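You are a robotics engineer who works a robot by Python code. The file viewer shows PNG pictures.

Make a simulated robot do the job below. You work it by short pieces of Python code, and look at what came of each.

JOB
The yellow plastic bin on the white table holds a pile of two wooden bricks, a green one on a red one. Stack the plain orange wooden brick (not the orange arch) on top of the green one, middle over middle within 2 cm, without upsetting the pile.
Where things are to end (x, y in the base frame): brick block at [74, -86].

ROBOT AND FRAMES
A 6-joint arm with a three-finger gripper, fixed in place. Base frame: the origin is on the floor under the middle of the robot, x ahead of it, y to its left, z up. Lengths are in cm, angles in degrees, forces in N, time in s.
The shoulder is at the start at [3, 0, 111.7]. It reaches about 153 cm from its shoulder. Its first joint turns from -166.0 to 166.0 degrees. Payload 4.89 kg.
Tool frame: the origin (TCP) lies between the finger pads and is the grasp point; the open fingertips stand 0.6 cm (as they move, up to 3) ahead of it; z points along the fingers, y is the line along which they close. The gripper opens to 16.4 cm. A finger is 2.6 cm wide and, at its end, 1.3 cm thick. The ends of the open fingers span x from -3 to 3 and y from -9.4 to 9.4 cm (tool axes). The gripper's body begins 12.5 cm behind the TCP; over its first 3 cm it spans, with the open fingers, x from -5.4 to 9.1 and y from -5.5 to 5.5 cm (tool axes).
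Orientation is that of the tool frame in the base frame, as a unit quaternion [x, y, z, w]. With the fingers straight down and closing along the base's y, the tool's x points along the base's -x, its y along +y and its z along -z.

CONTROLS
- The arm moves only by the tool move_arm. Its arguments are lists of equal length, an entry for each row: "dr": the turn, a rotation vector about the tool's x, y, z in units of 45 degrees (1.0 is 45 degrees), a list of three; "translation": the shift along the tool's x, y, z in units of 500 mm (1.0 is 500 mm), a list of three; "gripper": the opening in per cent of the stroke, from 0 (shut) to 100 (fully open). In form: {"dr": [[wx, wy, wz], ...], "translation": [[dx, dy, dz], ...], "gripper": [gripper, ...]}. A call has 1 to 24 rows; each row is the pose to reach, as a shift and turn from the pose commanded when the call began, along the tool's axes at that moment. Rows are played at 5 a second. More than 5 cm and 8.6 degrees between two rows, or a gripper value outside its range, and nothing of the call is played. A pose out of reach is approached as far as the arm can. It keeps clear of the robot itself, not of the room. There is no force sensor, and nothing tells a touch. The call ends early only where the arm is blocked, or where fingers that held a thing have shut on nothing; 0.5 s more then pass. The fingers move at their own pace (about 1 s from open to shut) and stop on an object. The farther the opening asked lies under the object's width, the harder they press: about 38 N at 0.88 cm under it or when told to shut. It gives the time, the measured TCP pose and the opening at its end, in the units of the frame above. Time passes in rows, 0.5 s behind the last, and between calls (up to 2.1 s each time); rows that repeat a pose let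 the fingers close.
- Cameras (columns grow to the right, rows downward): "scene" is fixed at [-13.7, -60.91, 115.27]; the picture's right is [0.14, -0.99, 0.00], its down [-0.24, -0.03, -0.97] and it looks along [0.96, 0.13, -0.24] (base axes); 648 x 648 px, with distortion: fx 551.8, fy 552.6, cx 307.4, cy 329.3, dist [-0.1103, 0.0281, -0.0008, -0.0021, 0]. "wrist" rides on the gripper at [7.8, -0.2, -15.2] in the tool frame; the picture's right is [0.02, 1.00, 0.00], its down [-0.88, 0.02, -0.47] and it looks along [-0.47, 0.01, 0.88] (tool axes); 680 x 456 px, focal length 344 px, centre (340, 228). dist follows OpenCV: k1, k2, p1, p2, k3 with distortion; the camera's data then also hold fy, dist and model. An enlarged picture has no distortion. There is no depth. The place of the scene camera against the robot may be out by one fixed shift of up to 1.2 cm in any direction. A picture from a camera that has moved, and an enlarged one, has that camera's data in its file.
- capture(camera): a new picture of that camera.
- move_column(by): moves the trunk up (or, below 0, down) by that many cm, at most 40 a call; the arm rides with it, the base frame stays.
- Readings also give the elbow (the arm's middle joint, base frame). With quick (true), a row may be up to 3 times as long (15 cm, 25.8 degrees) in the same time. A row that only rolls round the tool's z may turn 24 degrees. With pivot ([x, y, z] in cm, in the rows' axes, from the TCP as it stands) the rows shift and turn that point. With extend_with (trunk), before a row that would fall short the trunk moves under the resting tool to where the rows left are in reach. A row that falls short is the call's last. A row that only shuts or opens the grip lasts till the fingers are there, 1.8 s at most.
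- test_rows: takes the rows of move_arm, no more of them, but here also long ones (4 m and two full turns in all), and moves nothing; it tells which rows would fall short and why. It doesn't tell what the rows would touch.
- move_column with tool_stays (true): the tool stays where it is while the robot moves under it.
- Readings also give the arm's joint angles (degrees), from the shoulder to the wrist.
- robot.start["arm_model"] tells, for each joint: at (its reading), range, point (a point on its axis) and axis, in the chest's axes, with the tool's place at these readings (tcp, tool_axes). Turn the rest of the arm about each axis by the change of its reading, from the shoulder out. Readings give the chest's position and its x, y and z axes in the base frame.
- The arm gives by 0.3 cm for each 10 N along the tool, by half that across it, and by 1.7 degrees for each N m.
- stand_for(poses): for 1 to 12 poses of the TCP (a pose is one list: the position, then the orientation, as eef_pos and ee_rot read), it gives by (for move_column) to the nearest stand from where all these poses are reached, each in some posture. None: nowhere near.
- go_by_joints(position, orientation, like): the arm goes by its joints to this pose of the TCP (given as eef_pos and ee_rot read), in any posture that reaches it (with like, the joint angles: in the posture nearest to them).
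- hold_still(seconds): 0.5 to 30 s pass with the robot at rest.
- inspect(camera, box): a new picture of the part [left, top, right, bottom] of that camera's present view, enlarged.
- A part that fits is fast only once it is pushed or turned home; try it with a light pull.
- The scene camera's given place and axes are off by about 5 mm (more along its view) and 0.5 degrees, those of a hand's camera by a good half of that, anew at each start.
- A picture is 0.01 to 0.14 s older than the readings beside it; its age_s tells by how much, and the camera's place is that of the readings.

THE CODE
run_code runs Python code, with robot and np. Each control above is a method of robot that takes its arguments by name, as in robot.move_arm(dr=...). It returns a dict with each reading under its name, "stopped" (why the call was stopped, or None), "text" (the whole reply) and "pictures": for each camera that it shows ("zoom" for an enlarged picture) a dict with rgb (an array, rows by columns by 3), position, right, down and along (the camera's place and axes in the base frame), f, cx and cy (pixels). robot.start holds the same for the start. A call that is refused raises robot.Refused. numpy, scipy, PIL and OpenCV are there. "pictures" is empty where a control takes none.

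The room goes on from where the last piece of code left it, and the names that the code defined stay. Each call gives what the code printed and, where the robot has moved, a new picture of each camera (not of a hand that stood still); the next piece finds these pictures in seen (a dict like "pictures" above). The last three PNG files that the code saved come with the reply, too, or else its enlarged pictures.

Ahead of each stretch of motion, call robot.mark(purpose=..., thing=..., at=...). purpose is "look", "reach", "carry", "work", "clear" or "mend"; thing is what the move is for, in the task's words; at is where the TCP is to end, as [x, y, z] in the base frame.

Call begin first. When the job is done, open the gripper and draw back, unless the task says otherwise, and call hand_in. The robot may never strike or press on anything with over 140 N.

Request:
begin()

```text
The code runs in /workdir/runs/start0.
t: 0.0
eef_pos: [61.51, -13.63, 106.03]
ee_rot: [0.0, 1.0, 0.0, 0.0]
grip_width: 16.35
joint angles: [13.1, 7.6, 0.0, 129.3, 0.0, 90.0, -13.1]
elbow: [10.46, -2.0, 170.42]
trunk travel left (down, up): [-16.4, 22.6]
chest position: [0.0, 0.04, 111.72]
chest axes: [[1.0, 0.0002, 0.0], [-0.0002, 1.0, 0.0], [0.0, 0.0, 1.0]]
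at 0 s; pictures: scene, wrist
```

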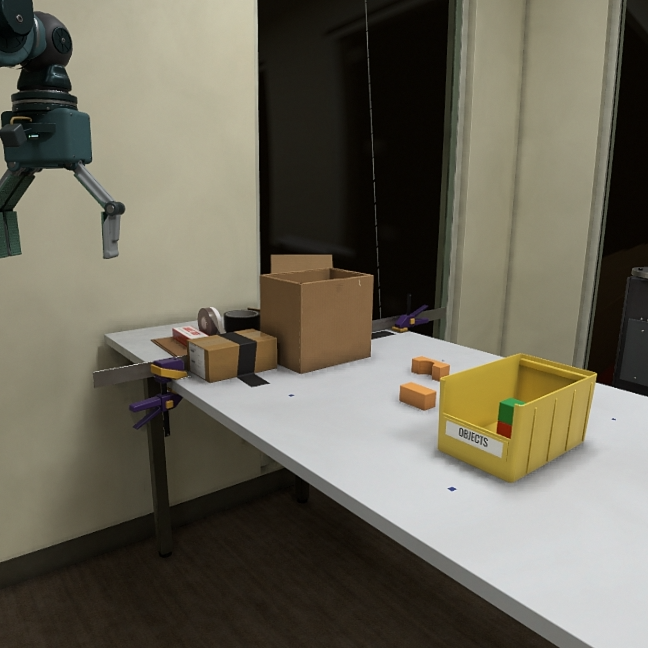

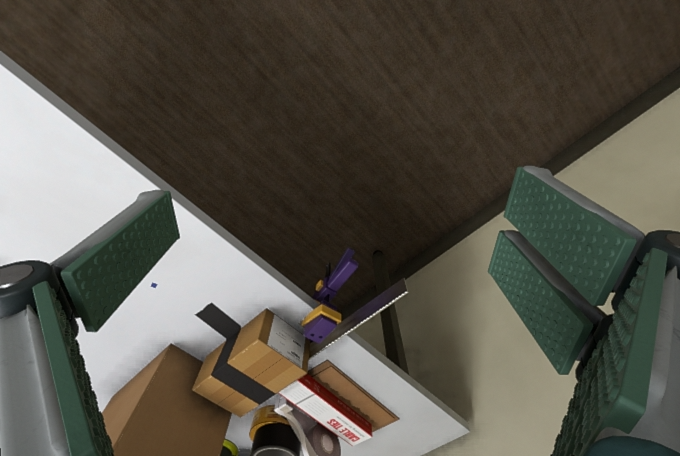

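```python
print({k:v for k,v in robot.start.items() if k not in('pictures',)})
for k,v in robot.start['pictures'].items(): print(k,{a:b for a,b in v.items() if a!='rgb'})
z1=robot.inspect(camera='scene',box=[380,335,488,443])
z2=robot.inspect(camera='scene',box=[430,335,610,515])
z3=robot.inspect(camera='scene',box=[460,365,568,473])
for z in (z1,z2,z3): print(z['text'],{a:b for a,b in z['pictures']['zoom'].items() if a!='rgb'})
```

```text
{'stopped': None, 'text': 't: 0.0\neef_pos: [61.51, -13.63, 106.03]\nee_rot: [0.0, 1.0, 0.0, 0.0]\ngrip_width: 16.35\njoint angles: [13.1, 7.6, 0.0, 129.3, 0.0, 90.0, -13.1]\nelbow: [10.46, -2.0, 170.42]\ntrunk travel left (down, up): [-16.4, 22.6]\nchest position: [0.0, 0.04, 111.72]\nchest axes: [[1.0, 0.0002, 0.0], [-0.0002, 1.0, 0.0], [0.0, 0.0, 1.0]]', 't': 0.0, 'eef_pos': [61.51, -13.63, 106.03], 'ee_rot': [0.0, 1.0, 0.0, 0.0], 'grip_width': 16.35, 'joint angles': [13.1, 7.6, 0.0, 129.3, 0.0, 90.0, -13.1], 'elbow': [10.46, -2.0, 170.42], 'trunk travel left (down, up)': [-16.4, 22.6], 'chest position': [0.0, 0.04, 111.72], 'chest axes': [[1.0, 0.0002, 0.0], [-0.0002, 1.0, 0.0], [0.0, 0.0, 1.0]], 'arm_model': {'at': [13.11, 7.59, 0.0, 129.34, 0.0, 90.0, -13.12], 'range': [[-164.0, 164.0], [-52.0, 84.0], [0.0, 0.0], [28.0, 167.0], [-164.0, 164.0], [-115.0, 115.0], [-172.0, 172.0]], 'point': [[3.0, 0.0, -17.8], [3.0, 0.0, 0.0], [5.29, -0.53, 17.63], [10.63, -1.78, 58.76], [51.84, -11.37, 24.07], [61.58, -13.64, 24.07], [61.58, -13.64, 17.57]], 'axis': [[0.0, 0.0, -1.0], [0.0, 0.0, 0.0], [0.0, 0.0, 0.0], [0.0, 0.0, 0.0], [0.974, -0.2268, 0.0], [0.2268, 0.974, 0.0], [0.0, 0.0, -1.0]], 'slides': [False, False, False, False, False, False, False], 'tcp': [61.58, -13.64, -5.63], 'tool_axes': [[-1.0, -0.0002, 0.0], [-0.0002, 1.0, 0.0], [0.0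, 0.0, -1.0]]}}
scene {'position': array([-13.7 , -60.91, 115.27]), 'right': array([ 0.1376, -0.9905,  0.    ]), 'down': array([-0.2421, -0.0336, -0.9697]), 'along': array([ 0.9605,  0.1334, -0.2444]), 'f': 551.8, 'cx': 307.4, 'cy': 329.3, 'fy': 552.6, 'dist': array([-0.1103,  0.0281, -0.0008, -0.0021,  0.    ]), 'model': 'radial', 'age_s': 0.051}
wrist {'position': array([ 53.85, -13.96, 121.29]), 'right': array([-0.0215,  0.9998, -0.001 ]), 'down': array([0.8814, 0.0195, 0.472 ]), 'along': array([ 0.4719,  0.0093, -0.8816]), 'f': 344.3, 'cx': 340.0, 'cy': 228.0, 'age_s': 0.027}
5.82 times; it has an f, cx and cy of its own {'position': array([-13.7 , -60.91, 115.27]), 'right': array([ 0.1376, -0.9905,  0.    ]), 'down': array([-0.2421, -0.0336, -0.9697]), 'along': array([ 0.9605,  0.1334, -0.2444]), 'f': 3213.9, 'cx': -424.4, 'cy': -29.7, 'age_s': 0.051}
3.33 times; it has an f, cx and cy of its own {'position': array([-13.7 , -60.91, 115.27]), 'right': array([ 0.1376, -0.9905,  0.    ]), 'down': array([-0.2421, -0.0336, -0.9697]), 'along': array([ 0.9605,  0.1334, -0.2444]), 'f': 1835.5, 'cx': -410.7, 'cy': -9.8, 'age_s': 0.051}
5.59 times; it has an f, cx and cy of its own {'position': array([-13.7 , -60.91, 115.27]), 'right': array([ 0.1376, -0.9905,  0.    ]), 'down': array([-0.2421, -0.0336, -0.9697]), 'along': array([ 0.9605,  0.1334, -0.2444]), 'f': 3083.5, 'cx': -862.2, 'cy': -192.6, 'age_s': 0.051}
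at 0 s; pictures: 002_zoom.png, 003_zoom.png, 004_zoom.png
```

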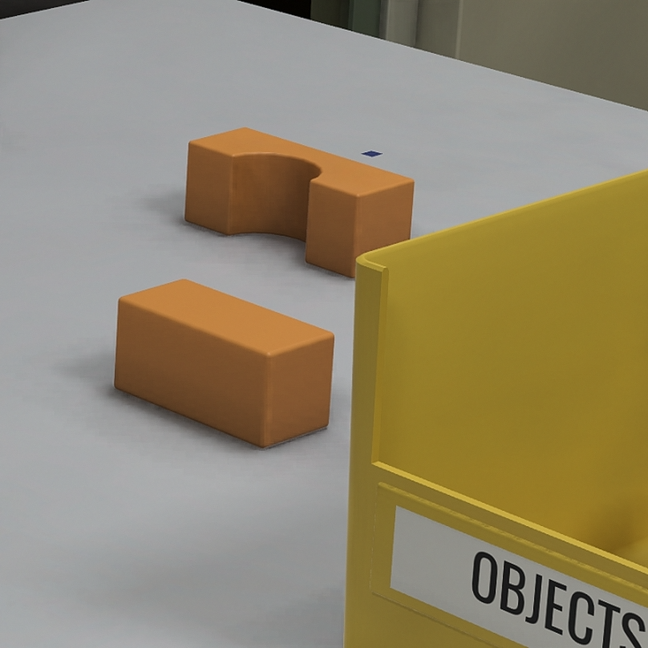

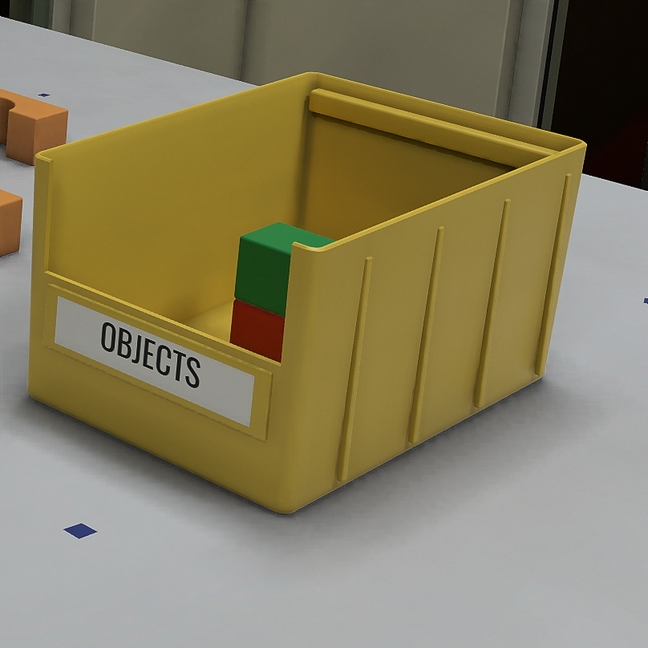

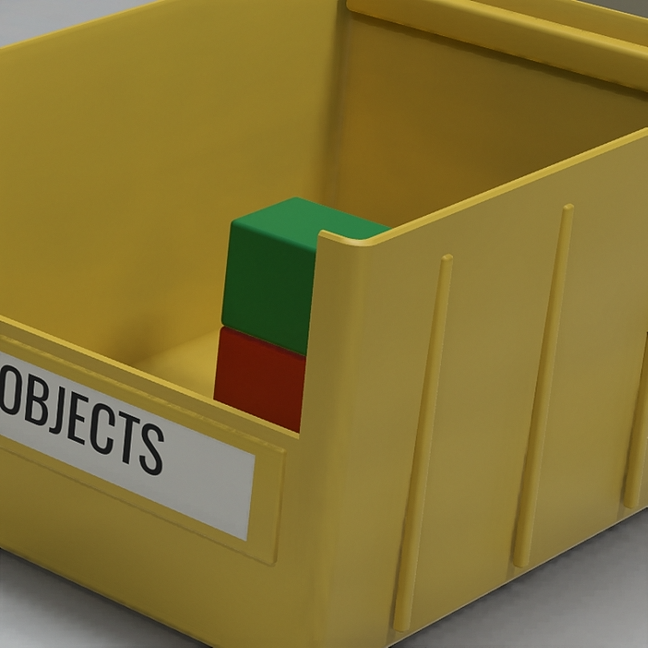

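```python
import cv2
from scipy.spatial.transform import Rotation as R
from PIL import Image
def ray(c,u,v):
    if 'dist' in c:
        K=np.array([[c['f'],0,c['cx']],[0,c['fy'],c['cy']],[0,0,1.]])
        x,y=cv2.undistortPoints(np.array([[[u,v]]],float),K,np.array(c['dist']))[0,0]
    else: x,y=(u-c['cx'])/c['f'],(v-c['cy'])/c['f']
    d=x*np.array(c['right'])+y*np.array(c['down'])+np.array(c['along'])
    return np.array(c['position'],float),d/np.linalg.norm(d)
def onz(c,u,v,z):
    o,d=ray(c,u,v); return o+d*(z-o[2])/d[2]
def tri(*rs):
    A=np.zeros((3,3));b=np.zeros(3)
    for o,d in rs:
        M=np.eye(3)-np.outer(d,d);A+=M;b+=M@o
    p=np.linalg.solve(A,b)
    return p,[round(float(np.linalg.norm(np.cross(p-o,d))),2) for o,d in rs]
def proj(c,p):
    q=np.array(p,float)-c['position'];z=q@c['along']
    return np.stack([c['cx']+c['f']*(q@c['right'])/z,c['cy']+c['f']*(q@c['down'])/z],-1)
np.set_printoptions(precision=2,suppress=True)
S0=robot.start['pictures']['scene'];W0=robot.start['pictures']['wrist']
Z1,Z2,Z3=[z['pictures']['zoom'] for z in (z1,z2,z3)]
print(tri(ray(S0,291,395.5),ray(W0,153.7,285.5)))
print(tri(ray(S0,105,334),ray(W0,469,431)))
print(tri(ray(S0,270,383),ray(W0,195,315)))
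print(tri(ray(S0,252,387),ray(W0,212,302)))
z4=robot.inspect(camera='scene',box=[220,330,328,438])
z5=robot.inspect(camera='wrist',box=[130,260,244,336])
for z in (z4,z5): print(z['text'],{a:b for a,b in z['pictures']['zoom'].items() if a!='rgb'})
```

```text
(array([ 89.36, -43.57,  75.57]), [0.47, 0.47])
(array([126.  ,  15.61,  76.62]), [0.58, 0.58])
(array([ 95.58, -37.93,  75.68]), [0.39, 0.39])
(array([ 92.77, -34.64,  75.57]), [0.34, 0.34])
5.96 times; it has an f, cx and cy of its own {'position': array([-13.7 , -60.91, 115.27]), 'right': array([ 0.14, -0.99,  0.  ]), 'down': array([-0.24, -0.03, -0.97]), 'along': array([ 0.96,  0.13, -0.24]), 'f': 3290.4, 'cx': 524.0, 'cy': -4.2, 'age_s': 0.051}
5.96 times; it has an f, cx and cy of its own {'position': array([ 53.85, -13.96, 121.29]), 'right': array([-0.02,  1.  , -0.  ]), 'down': array([0.88, 0.02, 0.47]), 'along': array([ 0.47,  0.01, -0.88]), 'f': 2053.7, 'cx': 1252.6, 'cy': -189.5, 'age_s': 0.027}
at 0 s; pictures: 005_zoom.png, 006_zoom.png
```

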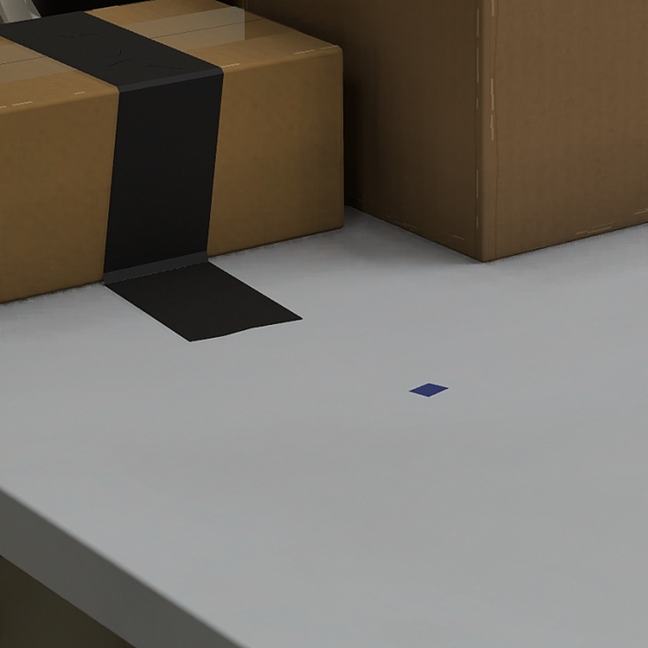

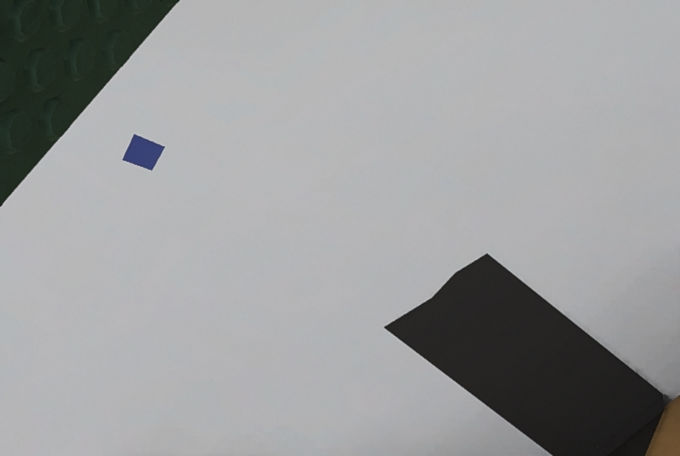

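```python
Z4=z4['pictures']['zoom'];Z5=z5['pictures']['zoom']
print(tri(ray(Z4,428.5,389.8),ray(Z5,143.5,152.3)))
print(tri(ray(Z4,302,319),ray(Z5,384.5,327)))
print(tri(ray(Z4,190,341),ray(Z5,487,254)))
def height(c,base,u,v):
    p,e=tri((base,np.array([0,0,1.])),ray(c,u,v));return p[2]-base[2],e
for zt in (75,75.5):
    print('zt',zt)
    b=[onz(Z1,*p,zt) for p in [(114,387),(264,448),(329,427)]]
    print('brick',b,np.linalg.norm(b[0]-b[1]),np.linalg.norm(b[2]-b[1]))
    h=height(Z1,b[1],268,354);print(h)
    t=[onz(Z1,*p,zt+h[0]) for p in [(118,298),(268,354),(335,333),(184,278)]]
    print(t,np.mean(t,0),np.degrees(np.arctan2(*(t[0]-t[1])[[1,0]])))
    print('arch',[onz(Z1,*p,zt) for p in [(185,220),(227,235),(305,262),(353,277)]])
    bb=[onz(Z2,*p,zt) for p in [(27,397),(287,516),(547,377)]]
    print('bin',bb,np.linalg.norm(bb[0]-bb[1]),np.linalg.norm(bb[2]-bb[1]))
    hb=height(Z2,bb[1],313,251);print(hb)
    print([onz(Z2,*p,zt+hb[0]) for p in [(32,154),(313,252),(588,142),(311,71)]])
    for hh in(7,7.5,8,8.5): print('green',hh,[onz(Z3,*p,zt+hh) for p in [(231,221),(296,197),(388,228),(317,251)]])
```

```text
(array([ 89.41, -43.6 ,  75.53]), [0.4, 0.4])
(array([ 95.52, -38.01,  75.62]), [0.42, 0.42])
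(array([ 92.72, -34.61,  75.62]), [0.43, 0.43])
zt 75
brick [array([ 89.9 , -64.92,  75.  ]), array([ 85.18, -69.59,  75.  ]), array([ 87.28, -71.82,  75.  ])] 6.636619779977082 3.0636400333392197
(np.float64(3.2199476967687275), [0.02, 0.02])
[array([ 89.81, -64.92,  78.22]), array([ 85.18, -69.55,  78.22]), array([ 87.42, -71.85,  78.22]), array([ 92.14, -67.21,  78.22])] [ 88.64 -68.38  78.22] 44.98887725942232
arch [array([108.19, -68.09,  75.  ]), array([106.57, -69.62,  75.  ]), array([103.78, -72.35,  75.  ]), array([102.31, -73.98,  75.  ])]
bin [array([ 68.68, -70.58,  75.  ]), array([ 59.06, -80.4 ,  75.  ]), array([ 74.36, -95.95,  75.  ])] 13.754193239504824 21.81672365557265
(np.float64(11.900984628892402), [0.03, 0.03])
[array([ 69.63, -70.21,  86.9 ]), array([ 58.96, -80.33,  86.9 ]), array([ 75.04, -96.6 ,  86.9 ]), array([ 85.51, -86.36,  86.9 ])]
green 7 [array([ 73.09, -80.66,  82.  ]), array([ 75.3 , -82.93,  82.  ]), array([ 73.15, -85.  ,  82.  ]), array([ 71.08, -82.59,  82.  ])]
green 7.5 [array([ 71.78, -80.36,  82.5 ]), array([ 73.97, -82.6 ,  82.5 ]), array([ 71.84, -84.64,  82.5 ]), array([ 69.81, -82.27,  82.5 ])]
green 8 [array([ 70.48, -80.06,  83.  ]), array([ 72.63, -82.27,  83.  ]), array([ 70.54, -84.28,  83.  ]), array([ 68.53, -81.94,  83.  ])]
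green 8.5 [array([ 69.17, -79.77,  83.5 ]), array([ 71.29, -81.94,  83.5 ]), array([ 69.23, -83.92,  83.5 ]), array([ 67.26, -81.62,  83.5 ])]
zt 75.5
brick [array([ 88.61, -64.87,  75.5 ]), array([ 83.95, -69.48,  75.5 ]), array([ 86.02, -71.69,  75.5 ])] 6.554218243101279 3.025601294410254
(np.float64(3.179968212080766), [0.02, 0.02])
[array([ 88.53, -64.87,  78.68]), array([ 83.95, -69.44,  78.68]), array([ 86.16, -71.71,  78.68]), array([ 90.82, -67.13,  78.68])] [ 87.37 -68.29  78.68] 44.98887725942234
arch [array([106.67, -68.  ,  75.5 ]), array([105.08, -69.51,  75.5 ]), array([102.32, -72.21,  75.5 ]), array([100.87, -73.82,  75.5 ])]
bin [array([ 67.66, -70.46,  75.5 ]), array([ 58.15, -80.16,  75.5 ]), array([ 73.27, -95.52,  75.5 ])] 13.583418553143959 21.545843053939027
(np.float64(11.75321973407128), [0.02, 0.02])
[array([ 68.6 , -70.1 ,  87.25]), array([ 58.06, -80.08,  87.25]), array([ 73.94, -96.15,  87.25]), array([ 84.27, -86.04,  87.25])]
green 7 [array([ 71.78, -80.36,  82.5 ]), array([ 73.97, -82.6 ,  82.5 ]), array([ 71.84, -84.64,  82.5 ]), array([ 69.81, -82.27,  82.5 ])]
green 7.5 [array([ 70.48, -80.06,  83.  ]), array([ 72.63, -82.27,  83.  ]), array([ 70.54, -84.28,  83.  ]), array([ 68.53, -81.94,  83.  ])]
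green 8 [array([ 69.17, -79.77,  83.5 ]), array([ 71.29, -81.94,  83.5 ]), array([ 69.23, -83.92,  83.5 ]), array([ 67.26, -81.62,  83.5 ])]
green 8.5 [array([ 67.87, -79.47,  84.  ]), array([ 69.95, -81.61,  84.  ]), array([ 67.93, -83.56,  84.  ]), array([ 65.98, -81.29,  84.  ])]
at 0 s; pictures: none, as the robot has not moved
```

```python
cmd={'p':np.array(robot.start['eef_pos'],float),'R':R.from_quat(robot.start['ee_rot']),'g':100.}
def down(yaw): return R.from_euler('z',yaw,degrees=True)*R.from_quat([0,1,0,0])
def rows(P,Rs,G):
    Ri=cmd['R'].inv()
    return dict(dr=[((Ri*r).as_rotvec(degrees=True)/45).tolist() for r in Rs],translation=[(Ri.apply(p-cmd['p'])/50).tolist() for p in P],gripper=[float(g) for g in G])
def ease(n):
    t=np.arange(1,n+1)/n;return t*t*(3-2*t)
def plan(p,Rt=None,g=None,n=10,ctrl=()):
    Rt=cmd['R'] if Rt is None else Rt; g=cmd['g'] if g is None else g
    C=[cmd['p']]+[np.array(c,float) for c in ctrl]+[np.array(p,float)]
    from math import comb
    u=np.linspace(0,1,401);m=len(C)-1
    B=sum(np.outer(comb(m,i)*u**i*(1-u)**(m-i),C[i]) for i in range(m+1))
    L=np.r_[0,np.cumsum(np.linalg.norm(np.diff(B,axis=0),axis=1))]
    s=ease(n)
    P=np.stack([np.interp(s*L[-1],L,B[:,k]) for k in range(3)],1)
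    rv=(cmd['R'].inv()*Rt).as_rotvec()
    return list(P),[cmd['R']*R.from_rotvec(rv*a) for a in s],list(cmd['g']+(g-cmd['g'])*s)
def go(pl):
    r=robot.move_arm(**rows(*pl))
    cmd.update(p=pl[0][-1],R=pl[1][-1],g=pl[2][-1])
    print(r['text'],'\nstopped',r['stopped'],'cmd',cmd['p']);return r
b=onz(S0,300,373,75.3);print('box',b,height(S0,b,300,283),onz(S0,371,356,75.3))
pl=plan([88.3,-68.8,90],down(45),48,n=21,ctrl=[[84,-62,104]])
print(robot.test_rows(**rows(*pl))['text'])
print(robot.stand_for(poses=[[88.3,-68.8,78.5,*down(45).as_quat()],[74,-86,84.5,*down(45).as_quat()],[74,-86,100,*down(45).as_quat()]])['text'])
```

```text
box [103.23 -42.99  75.3 ] (np.float64(20.48603584028622), [0.03, 0.03]) [118.63 -58.53  75.3 ]
every row is in reach
by: 0.0
at 0 s; pictures: scene, wrist
```

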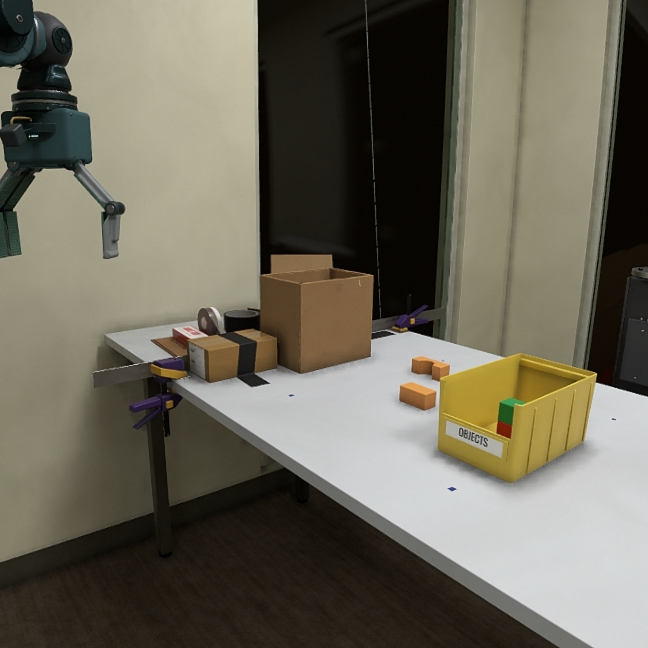

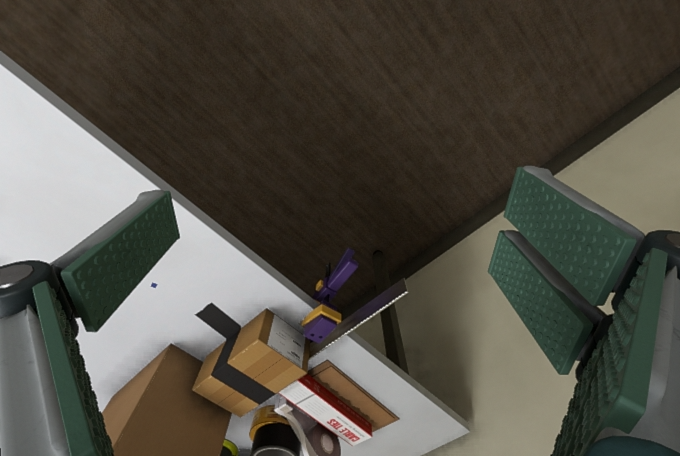

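```python
robot.mark(purpose='reach',thing='plain orange wooden brick',at=[88.3,-68.8,90])
r=go(pl)
```

```text
t: 4.6
eef_pos: [88.42, -68.91, 89.95]
ee_rot: [-0.381, 0.924, -0.001, -0.002]
grip_width: 7.9
joint angles: [38.8, 58.0, 0.0, 115.3, -0.2, 90.0, -83.7]
elbow: [42.02, -31.48, 143.09]
joints allow a turn about the tool's z of: [250.0, -80.0]
trunk travel left (down, up): [-16.4, 22.6]
chest position: [0.01, 0.04, 111.72]
chest axes: [[1.0, 0.0, -0.0001], [0.0, 1.0, 0.0], [0.0001, 0.0, 1.0]] 
stopped None cmd [ 88.3 -68.8  90. ]
at 5 s; pictures: scene, wrist
```

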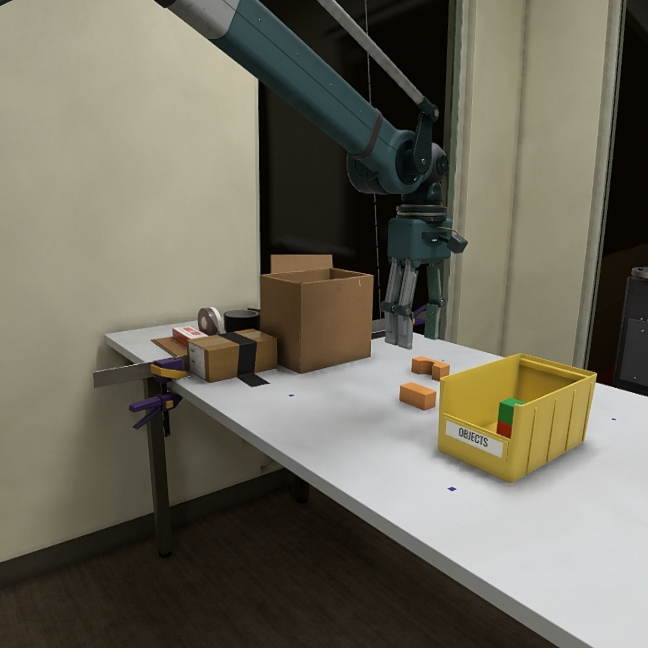

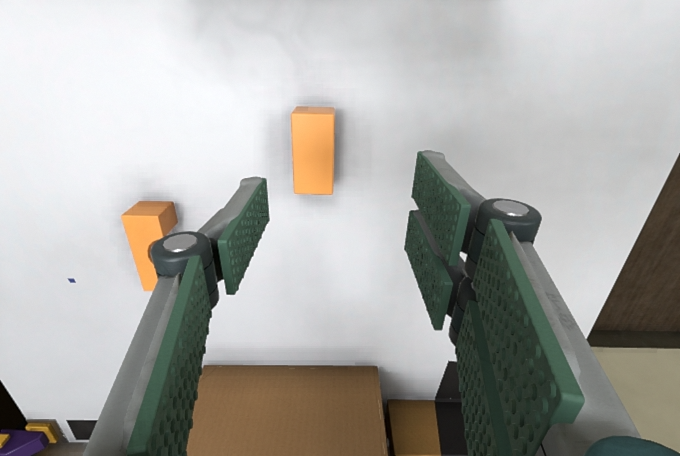

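```python
W1=seen['wrist'];S1=seen['scene']
za=robot.inspect(camera='wrist',box=[230,95,398,207]);ZA=za['pictures']['zoom']
zb=robot.inspect(camera='scene',box=[360,295,480,415]);ZB=zb['pictures']['zoom']
zc=robot.inspect(camera='wrist',box=[190,135,490,336]);ZC=zc['pictures']['zoom']
for z in (ZA,ZB,ZC): print({a:b for a,b in z.items() if a!='rgb'})
```

```text
{'position': array([ 83.16, -74.61, 105.26]), 'right': array([-0.72,  0.69, -0.  ]), 'down': array([0.61, 0.64, 0.47]), 'along': array([ 0.33,  0.34, -0.88]), 'f': 1393.6, 'cx': 445.2, 'cy': 539.7, 'age_s': 0.016}
{'position': array([-13.7 , -60.91, 115.27]), 'right': array([ 0.14, -0.99,  0.  ]), 'down': array([-0.24, -0.03, -0.97]), 'along': array([ 0.96,  0.13, -0.24]), 'f': 2914.1, 'cx': -278.5, 'cy': 185.6, 'age_s': 0.106}
{'position': array([ 83.16, -74.61, 105.26]), 'right': array([-0.72,  0.69, -0.  ]), 'down': array([0.61, 0.64, 0.47]), 'along': array([ 0.33,  0.34, -0.88]), 'f': 780.4, 'cx': 340.0, 'cy': 211.0, 'age_s': 0.016}
at 5 s; pictures: 012_zoom.png, 013_zoom.png, 014_zoom.png
```

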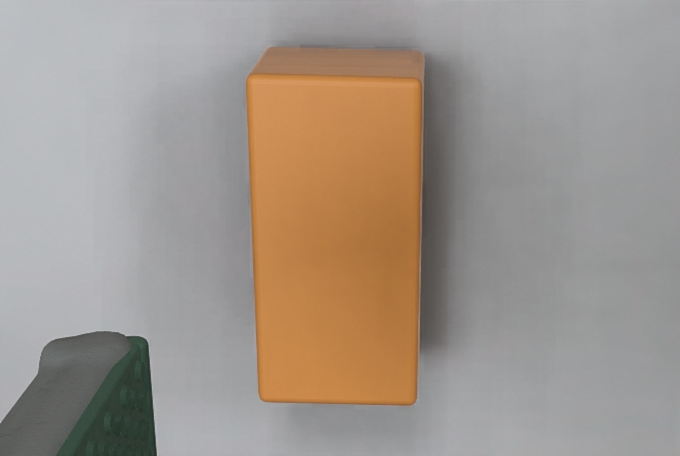

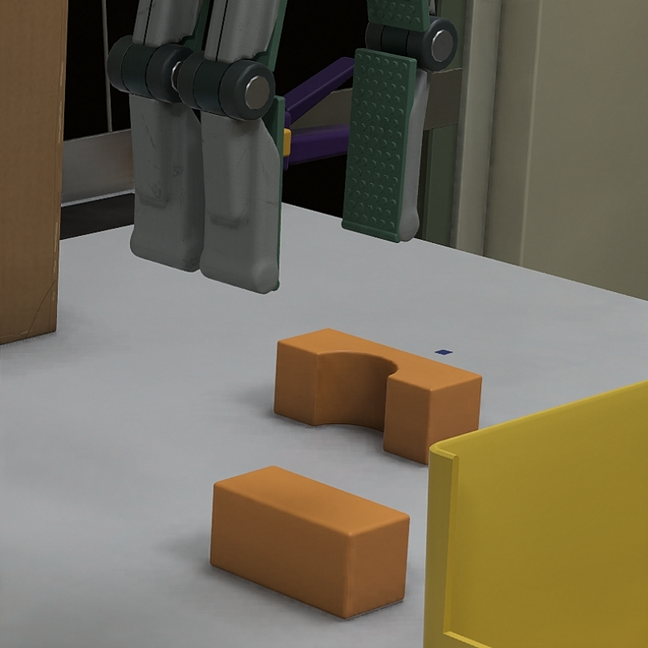

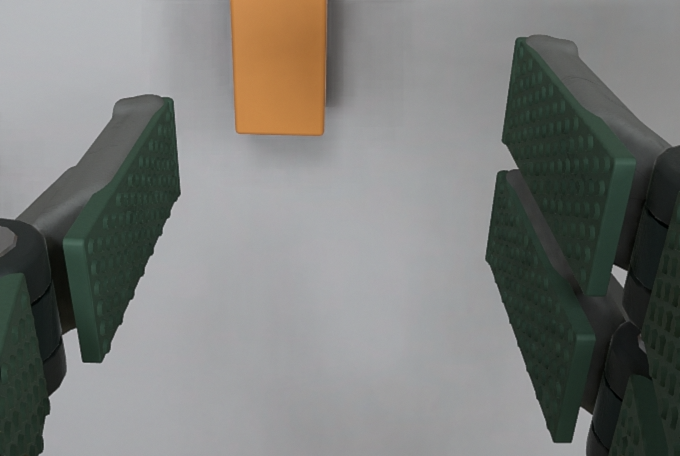

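```python
wa=[(246.5,73),(423,78),(417,405.5),(259,402)];sa=[(335,333),(268,354),(118,298),(184,278)]
T=[tri(ray(ZA,*a),ray(Z1,*b)) for a,b in zip(wa,sa)]
for t in T: print(t)
for z in (78,78.3,78.6):
    t=np.array([onz(ZA,*a,z) for a in wa]);d=(t[2]+t[3]-t[0]-t[1])/2
    print(z,t.mean(0),np.linalg.norm(t-np.roll(t,1,0),axis=1),np.degrees(np.arctan2(d[1],d[0])))
print('bottom',tri(ray(ZA,268,46),ray(Z1,329,427)),tri(ray(ZA,425,51),ray(Z1,264,448)))
print('mark',tri(ray(W1,72,280),ray(Z1,372,154)))
Rm=R.from_quat(r['ee_rot']);pm=np.array(r['eef_pos'])
for a,b in [((173,98),(396,241)),((180,194),(342,227)),((516,39),(279,287))]:
    p,e=tri(ray(ZC,*a),ray(ZB,*b));print('tip',Rm.inv().apply(p-pm),e)
for a,y in [((173,98),-3.95),((180,194),-3.95),((516,39),3.95),((502,140),3.95),((498,172),3.95),((486,259),3.95)]:
    o,d=ray(ZC,*a);o=Rm.inv().apply(o-pm);d=Rm.inv().apply(d);print(o+d*(y-o[1])/d[1])
```

```text
(array([ 89.29, -72.97,  77.44]), [0.92, 0.92])
(array([ 86.93, -70.58,  77.41]), [0.88, 0.88])
(array([ 91.91, -65.78,  77.17]), [0.82, 0.82])
(array([ 94.32, -68.18,  77.2 ]), [0.87, 0.87])
78 [ 90.26 -70.37  78.  ] [6.67 3.32 6.65 3.33] 44.503796225611914
78.3 [ 90.18 -70.42  78.3 ] [6.59 3.28 6.58 3.29] 44.503796225611836
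78.6 [ 90.1  -70.47  78.6 ] [6.52 3.25 6.51 3.25] 44.50379622561192
bottom (array([ 89.26, -72.95,  74.12]), [0.91, 0.91]) (array([ 86.93, -70.6 ,  74.14]), [0.86, 0.86])
mark (array([121.05, -77.63,  74.02]), [1.05, 1.05])
tip [ 0.48 -3.77  2.63] [0.82, 0.82]
tip [-2.24 -3.88  2.78] [0.8, 0.8]
tip [2.13 4.37 2.7 ] [0.76, 0.76]
[ 1.66 -3.95  1.33]
[-0.7  -3.95  1.21]
[2.71 3.95 2.96]
[0.07 3.95 3.05]
[-0.82  3.95  3.03]
[-3.52  3.95  3.11]
at 5 s; pictures: none, as the robot has not moved
```

```python
from scipy.optimize import least_squares
def adj(c,dp,dr):
    c=dict(c);M=np.stack([c['right'],c['down'],c['along']],1)
    c['position']=np.array(c['position'])+M@dp
    M=M@R.from_rotvec(np.radians(dr)).as_matrix()
    c['right'],c['down'],c['along']=M.T;return c
def projd(c,p):
    if 'dist' not in c: return proj(c,p)
    M=np.stack([c['right'],c['down'],c['along']],0);q=M@(p-c['position'])
    K=np.array([[c['f'],0,c['cx']],[0,c['fy'],c['cy']],[0,0,1.]])
    return cv2.projectPoints(q[None],np.zeros(3),np.zeros(3),K,np.array(c['dist']))[0].ravel()
def boxpt(cx,cy,yaw,L,Wd,a,b,z):
    u=np.array([np.cos(np.radians(yaw)),np.sin(np.radians(yaw))]);v=np.array([-u[1],u[0]])
    return np.r_[np.array([cx,cy])+a*L/2*u+b*Wd/2*v,z]
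p1=(pm+cmd['p'])/2;R1=cmd['R']
def res(x):
    s=lambda c:adj(c,x[0:3],x[3:6]);w=lambda c:adj(c,x[6:9],x[9:12])
    zt=x[12];cx,cy,yaw,L,Wd,H=x[13:19];tz,hw,xo,xi,xt=x[19:24]
    o=[x[0:3]/np.array([.8,.8,1.]),x[3:6]/.45,x[6:9]/.28,x[9:12]/.28,[(hw-3.95)/.15,(xt-1.3)/.1,(xo-3)/.15]]
    def ob(c,p,uv,sig=.08): o.append((projd(c,p)-uv)/c['f']*np.linalg.norm(p-c['position'])/sig)
    for (a,b),ua,us in zip([(-1,-1),(-1,1),(1,1),(1,-1)],wa,sa):
        p=boxpt(cx,cy,yaw,L,Wd,a,b,zt+H);ob(w(ZA),p,ua,.05);ob(s(Z1),p,us)
    for (a,b),ua,us in [((-1,-1),(268,46),(329,427)),((-1,1),(425,51),(264,448)),((1,1),None,(114,387))]:
        p=boxpt(cx,cy,yaw,L,Wd,a,b,zt);ob(s(Z1),p,us)
        if ua: ob(w(ZA),p,ua,.05)
    for i,(cs,us,cw,uw,sg) in enumerate(marks):
        p=np.r_[x[24+2*i:26+2*i],zt];ob(s(cs),p,us,sg);ob(w(cw),p,uw,sg*1.5)
    for q,uw,us in [((xt,-hw,tz),(173,98),(396,241)),((-xt,-hw,tz),(180,194),(342,227)),((xo,hw,tz),(516,39),(279,287)),((xi,hw,tz),(502,140),None),((-xi,hw,tz),(498,172),None),((-xo,hw,tz),(486,259),None)]:
        p=p1+R1.apply(q);ob(w(ZC),p,uw)
        if us: ob(s(ZB),p,us,.12)
    return np.concatenate([np.ravel(a) for a in o])
marks=[(Z4,(428.5,389.8),Z5,(143.5,152.3),.08),(Z4,(302,319),Z5,(384.5,327),.1),(Z4,(190,341),Z5,(487,254),.1),(Z1,(372,154),W1,(72,280),.1),(S0,(105,334),W0,(469,431),.4)]
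x0=np.r_[np.zeros(12),75,90,-70,45,6.6,3.3,3.3,2.7,3.95,3,.4,1.3,89,-43,95,-38,92,-34,121,-77,126,15]
f=least_squares(res,x0);X=f.x;sd=np.sqrt(np.diag(np.linalg.inv(f.jac.T@f.jac)))
print(f.cost);print(X[:12]);print(X[12:19],sd[12:19]);print(X[19:24],sd[19:24]);print(f.fun)
sc=lambda c:adj(c,X[0:3],X[3:6]);wc=lambda c:adj(c,X[6:9],X[9:12])
zt=X[12]
for hh in (6.8,7.0,7.2):
    g=np.array([onz(sc(Z3),*p,zt+hh) for p in [(231,221),(296,197),(388,228),(317,251)]]);print(hh,g,g[:2].mean(0)-3.3*np.array([.707,.707,0]))
print([onz(sc(Z2),*p,zt+12) for p in [(32,154),(313,252),(588,142),(311,71)]])
```

```text
4.441711563422376
[ 0.68  0.   -0.93 -0.07  0.34 -0.41  0.27 -0.04 -0.   -0.11  0.06 -0.23]
[ 74.34  90.17 -70.1   44.72   6.74   3.34   3.3 ] [0.34 0.06 0.06 0.34 0.06 0.04 0.06]
[2.3  3.98 2.94 0.43 1.28] [0.33 0.05 0.06 0.06 0.05]
[ 0.85  0.   -0.93 -0.16  0.75 -0.92  0.97 -0.14 -0.   -0.39  0.22 -0.84
  0.17 -0.18 -0.38  0.39  0.24  0.4   0.17 -0.14  0.24  0.27  0.24 -0.25
  0.04 -0.04 -0.41  0.42 -0.19  0.31 -0.06  0.17 -0.49 -0.38 -0.08 -0.64
  0.25  0.02 -0.27 -0.38  0.04 -0.03  0.17 -0.04  0.12 -0.03  0.04 -0.04
  0.04 -0.03  0.06 -0.04  0.06  0.08 -0.02  0.07  0.06 -0.09  0.26 -0.1
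  0.2  -0.2   0.39 -0.2   0.08  0.12  0.47 -0.27 -0.19 -0.12 -0.35  0.52
  0.06  0.09 -0.14  0.04 -0.15  0.29 -0.44]
6.8 [[ 75.46 -82.84  81.14]
 [ 77.81 -85.23  81.14]
 [ 75.61 -87.38  81.14]
 [ 73.42 -84.86  81.14]] [ 74.3  -86.37  81.14]
7.0 [[ 74.94 -82.72  81.34]
 [ 77.27 -85.09  81.34]
 [ 75.09 -87.23  81.34]
 [ 72.91 -84.72  81.34]] [ 73.77 -86.24  81.34]
7.2 [[ 74.41 -82.6   81.54]
 [ 76.73 -84.95  81.54]
 [ 74.56 -87.08  81.54]
 [ 72.39 -84.59  81.54]] [ 73.24 -86.11  81.54]
[array([ 71.31, -71.88,  86.34]), array([ 60.51, -82.32,  86.34]), array([ 77.51, -99.38,  86.34]), array([ 88.09, -88.7 ,  86.34])]
at 5 s; pictures: none, as the robot has not moved
```

```python
G=[90.12,-70.05,77.7]
robot.mark(purpose='reach',thing='plain orange wooden brick',at=G)
r=go(plan(G,None,42,n=8,ctrl=[[90.12,-70.05,86],[90.12,-70.05,83]]))
zd=robot.inspect(camera='scene',box=[366,330,474,438]);ZD=zd['pictures']['zoom']
```

```text
t: 6.6
eef_pos: [90.3, -70.01, 77.78]
ee_rot: [-0.381, 0.924, 0.0, -0.002]
grip_width: 6.91
joint angles: [38.7, 67.0, 0.0, 120.1, -0.2, 90.1, -83.5]
elbow: [45.47, -34.21, 134.85]
joints allow a turn about the tool's z of: [250.0, -80.0]
trunk travel left (down, up): [-16.4, 22.6]
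chest position: [0.01, 0.04, 111.72]
chest axes: [[1.0, 0.0, -0.0001], [0.0, 1.0, 0.0], [0.0001, 0.0, 1.0]] 
stopped None cmd [ 90.12 -70.05  77.7 ]
at 7 s; pictures: scene, wrist, 016_zoom.png
```

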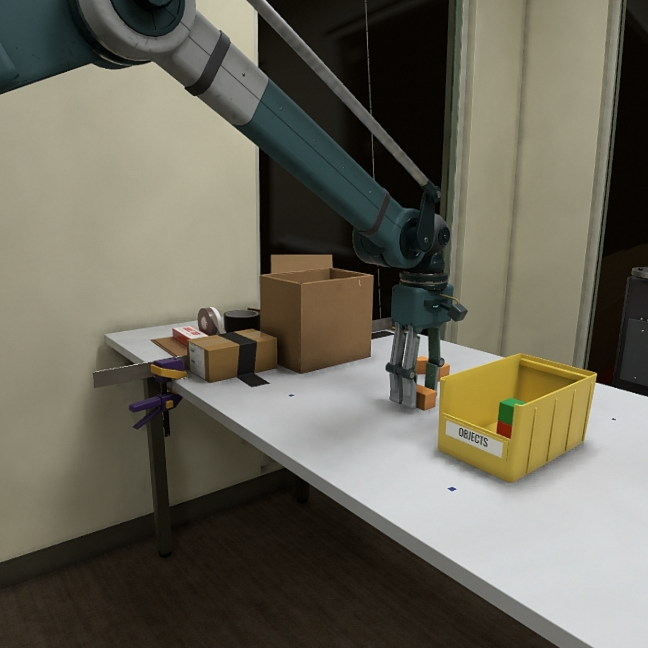

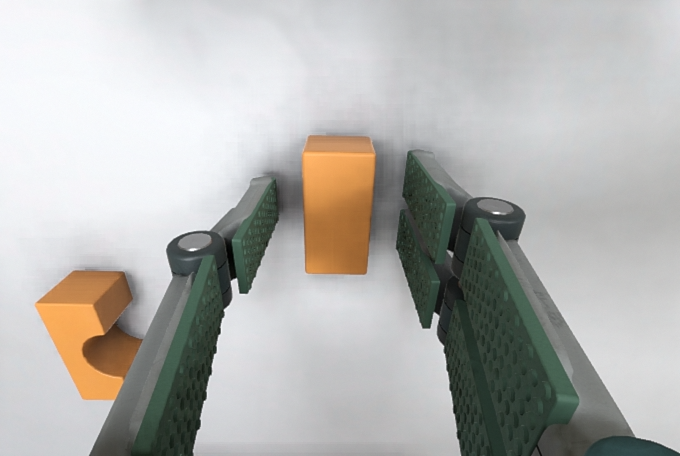

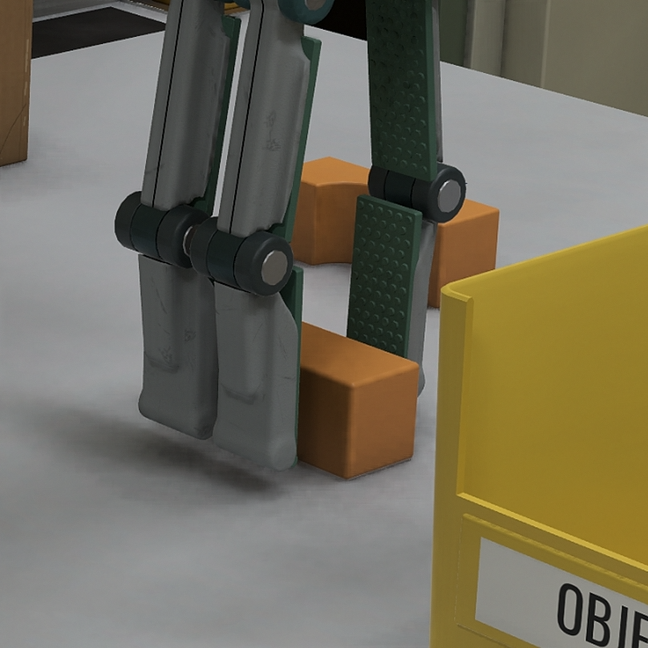

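```python
W2=seen['wrist']
ze=robot.inspect(camera='wrist',box=[220,125,460,286]);ZE=ze['pictures']['zoom']
r=go(([cmd['p']],[cmd['R']],[12.]))
zf=robot.inspect(camera='wrist',box=[220,125,460,286]);ZF=zf['pictures']['zoom']
pl=plan([74,-86.2,91],None,None,n=16,ctrl=[[90.12,-70.05,98],[75,-85.2,100]])
for p in pl[0]: print(p,'to wall',round((p[0]+p[1]+.6)/2**.5,1),'bottom over rim',round(p[2]-3.4-86.35,1))
print(robot.test_rows(**rows(*pl))['text'])
```

```text
t: 7.7
eef_pos: [90.29, -70.0, 77.8]
ee_rot: [-0.381, 0.924, 0.0, -0.003]
grip_width: 3.46
joint angles: [38.7, 67.0, 0.0, 120.1, -0.2, 90.2, -83.5]
elbow: [45.77, -34.22, 135.12]
joints allow a turn about the tool's z of: [250.0, -80.0]
trunk travel left (down, up): [-16.4, 22.6]
chest position: [0.0, 0.04, 111.72]
chest axes: [[1.0, 0.0, 0.0], [0.0, 1.0, 0.0], [0.0, 0.0, 1.0]] 
stopped None cmd [ 90.12 -70.05  77.7 ]
[ 90.12 -70.05  78.11] to wall 14.6 bottom over rim -11.6
[ 90.09 -70.08  79.27] to wall 14.6 bottom over rim -10.5
[ 89.97 -70.2   81.07] to wall 14.4 bottom over rim -8.7
[ 89.68 -70.5   83.37] to wall 14.0 bottom over rim -6.4
[ 89.09 -71.08  86.02] to wall 13.2 bottom over rim -3.7
[ 88.12 -72.05  88.78] to wall 11.8 bottom over rim -1.0
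[ 86.71 -73.47  91.41] to wall 9.8 bottom over rim 1.7
[ 84.87 -75.31  93.61] to wall 7.2 bottom over rim 3.9
[ 82.74 -77.45  95.18] to wall 4.2 bottom over rim 5.4
[ 80.48 -79.71  95.99] to wall 1.0 bottom over rim 6.2
[ 78.3  -81.89  96.01] to wall -2.1 bottom over rim 6.3
[ 76.42 -83.78  95.28] to wall -4.8 bottom over rim 5.5
[ 75.06 -85.14  93.96] to wall -6.7 bottom over rim 4.2
[ 74.33 -85.87  92.5 ] to wall -7.7 bottom over rim 2.7
[ 74.06 -86.14  91.4 ] to wall -8.1 bottom over rim 1.7
[ 74.  -86.2  91. ] to wall -8.2 bottom over rim 1.2
every row is in reach
at 8 s; pictures: scene, wrist, 018_zoom.png, 020_zoom.png
```

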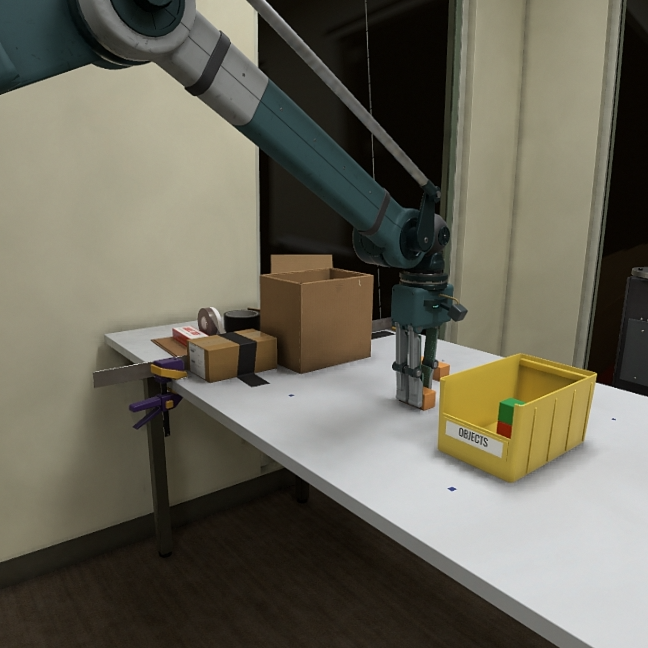

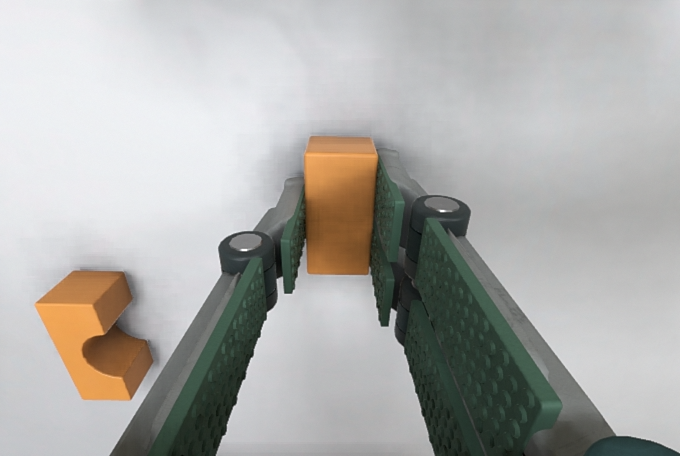

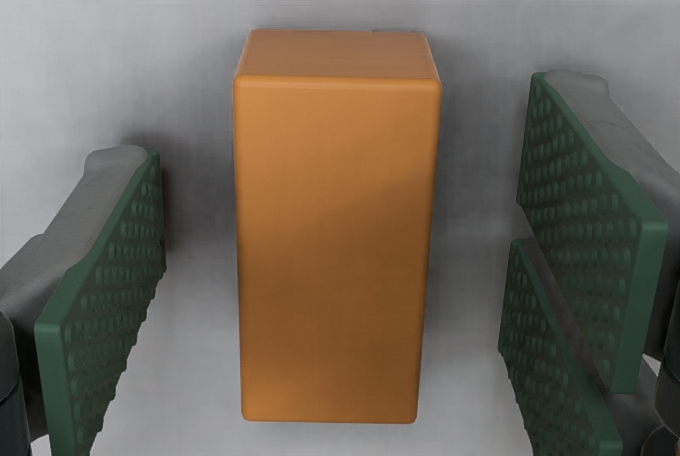

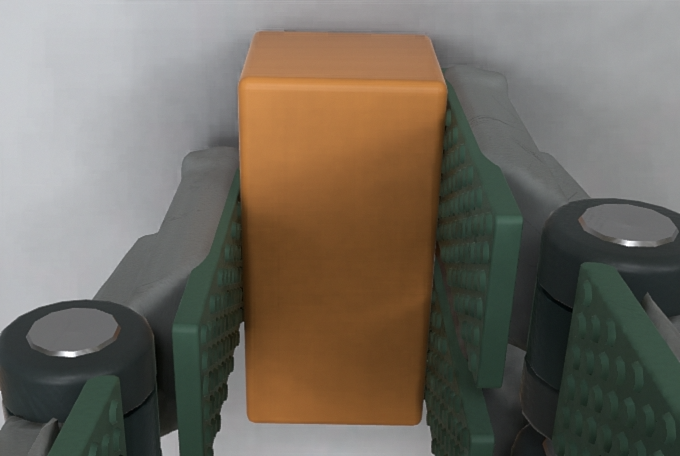

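```python
H=[73.95,-86.25,91]
robot.mark(purpose='carry',thing='plain orange wooden brick',at=H)
r=go(plan(H,None,None,n=15,ctrl=[[90.12,-70.05,96],[75,-85.2,98.5]]))
zg=robot.inspect(camera='wrist',box=[220,75,460,236]);ZG=zg['pictures']['zoom']
zh=robot.inspect(camera='scene',box=[460,325,580,445]);ZH=zh['pictures']['zoom']
```

```text
t: 11.0
eef_pos: [73.93, -86.27, 91.19]
ee_rot: [-0.381, 0.924, 0.0, -0.002]
grip_width: 3.46
joint angles: [50.5, 59.7, 0.0, 112.3, -0.2, 90.1, -95.3]
elbow: [35.36, -39.62, 141.73]
joints allow a turn about the tool's z of: [260.0, -70.0]
trunk travel left (down, up): [-16.4, 22.6]
chest position: [0.0, 0.03, 111.72]
chest axes: [[1.0, -0.0001, 0.0], [0.0001, 1.0, 0.0001], [0.0, -0.0001, 1.0]] 
stopped None cmd [ 73.95 -86.25  91.  ]
at 11 s; pictures: scene, wrist, 024_zoom.png, 025_zoom.png
```

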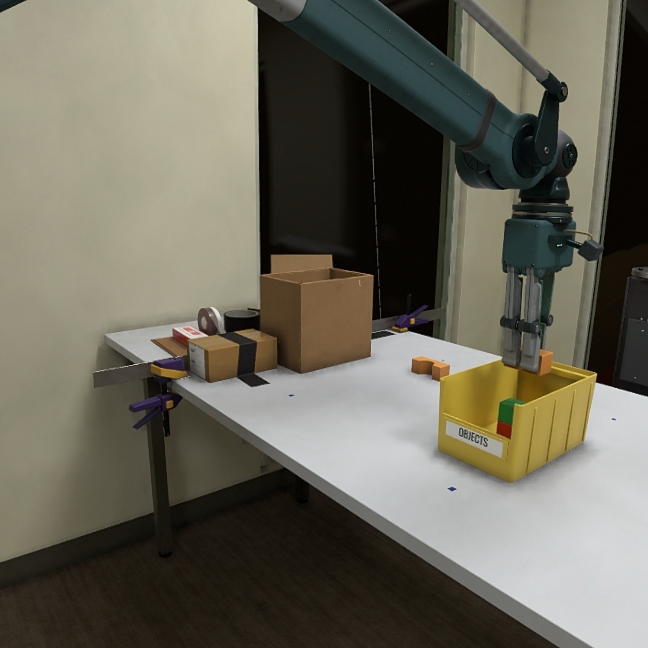

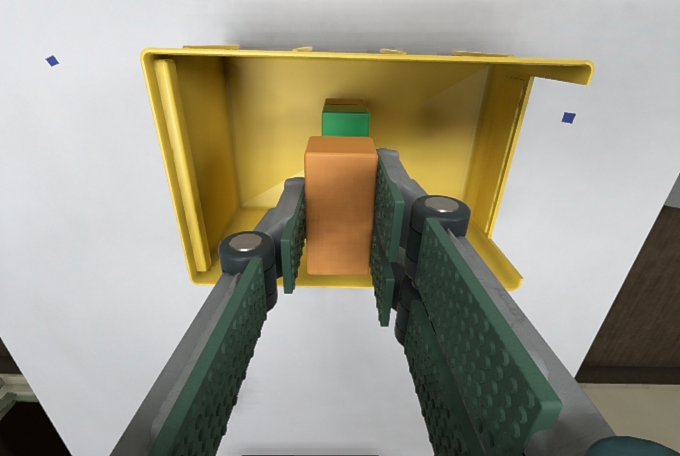

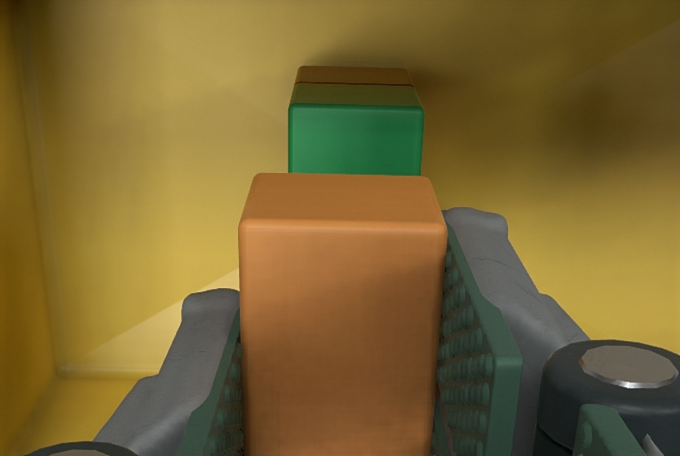

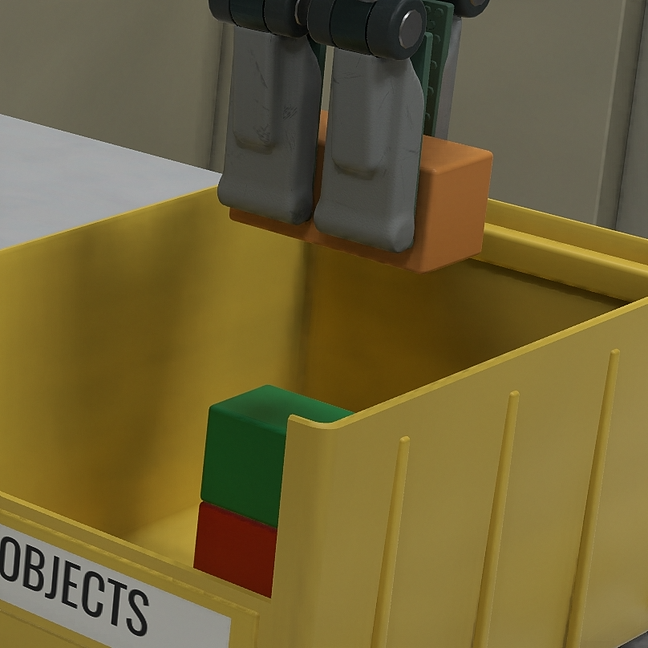

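```python
L,Wd,Hh=X[16:19]
def fitbox(obs,x0):
    def rs(x):
        o=[]
        for c,(a,b,k),uv in obs:
            p=boxpt(x[0],x[1],x[2],L,Wd,a,b,x[3]-k*Hh)
            o.append((proj(c,p)-uv)/c['f']*np.linalg.norm(p-c['position']))
        return np.concatenate(o)
    f=least_squares(rs,x0);return f.x,f.fun
g_,e=fitbox([(wc(ZG),(-1,-1,0),(288,103)),(wc(ZG),(-1,1,0),(425,106)),(wc(ZG),(-1,-1,1),(294,82)),(wc(ZG),(-1,1,1),(415,85)),
 (sc(ZH),(1,1,0),(209,406)),(sc(ZH),(1,-1,0),(268,384)),(sc(ZH),(1,1,1),(200,500))],[74,-86,45,81.2]);print('green',g_,e)
o_,e=fitbox([(wc(ZG),(-1,-1,0),(238,219)),(wc(ZG),(-1,1,0),(447,223)),(wc(ZG),(-1,-1,1),(255,172)),(wc(ZG),(-1,1,1),(431,176)),
 (wc(seen['wrist']),(1,-1,0),(307,274)),(wc(seen['wrist']),(1,1,0),(369,275)),
 (sc(ZH),(-1,-1,0),(493,152)),(sc(ZH),(-1,-1,1),(482,252)),(sc(ZH),(-1,1,1),(422,273)),(sc(ZH),(1,1,1),(229,219))],[74,-86,45,91]);print('orange',o_,e)
print('shift',g_-o_+[0,0,0,Hh])
a,b=onz(sc(ZH),268,384,g_[3]),onz(sc(ZH),354,412,g_[3]);print(np.degrees(np.arctan2(*(a-b)[[1,0]])))
# brick height by the two wrist views
for a,b in zip(wa,[(233,76),(442,80),(417,424),(242,421)]): print(tri(ray(wc(ZA),*a),ray(wc(ZE),*b)))
```

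```text
green [ 73.44 -86.21  44.75  81.45] [ 0.01 -0.02 -0.02  0.   -0.   -0.01  0.   -0.   -0.    0.   -0.01  0.01
 -0.02 -0.02]
orange [ 73.81 -86.3   44.88  91.1 ] [ 0.01  0.01  0.01  0.03 -0.01 -0.02 -0.   -0.01  0.02  0.03 -0.02  0.05
  0.05 -0.   -0.01  0.05  0.05  0.03 -0.02 -0.02]
shift [-0.37  0.09 -0.14 -6.35]
45.83602223434619
(array([ 88.7 , -73.71,  78.82]), [0.0, 0.0])
(array([ 86.56, -71.34,  78.09]), [0.03, 0.03])
(array([ 91.27, -66.63,  77.96]), [0.0, 0.0])
(array([ 93.6 , -68.99,  78.01]), [0.02, 0.02])
at 11 s; pictures: none, as the robot has not moved
```

```python
P=[73.6,-86.17,84.63]
robot.mark(purpose='carry',thing='plain orange wooden brick',at=P)
r=go(plan(P,None,None,n=8,ctrl=[[73.6,-86.17,88.5]]))
zi=robot.inspect(camera='wrist',box=[220,75,460,236]);ZI=zi['pictures']['zoom']
zj=robot.inspect(camera='scene',box=[466,345,574,453]);ZJ=zj['pictures']['zoom']
```

```text
t: 12.8
eef_pos: [73.81, -86.09, 84.92]
ee_rot: [-0.381, 0.924, 0.0, -0.003]
grip_width: 3.46
joint angles: [50.6, 62.5, 0.0, 116.6, -0.3, 90.1, -95.4]
elbow: [36.43, -40.53, 138.79]
joints allow a turn about the tool's z of: [260.0, -70.0]
trunk travel left (down, up): [-16.4, 22.6]
chest position: [-0.02, 0.07, 111.73]
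chest axes: [[1.0, 0.0, 0.0002], [0.0, 1.0, -0.0003], [-0.0002, 0.0003, 1.0]] 
stopped None cmd [ 73.6  -86.17  84.63]
at 13 s; pictures: scene, wrist, 028_zoom.png, 029_zoom.png
```

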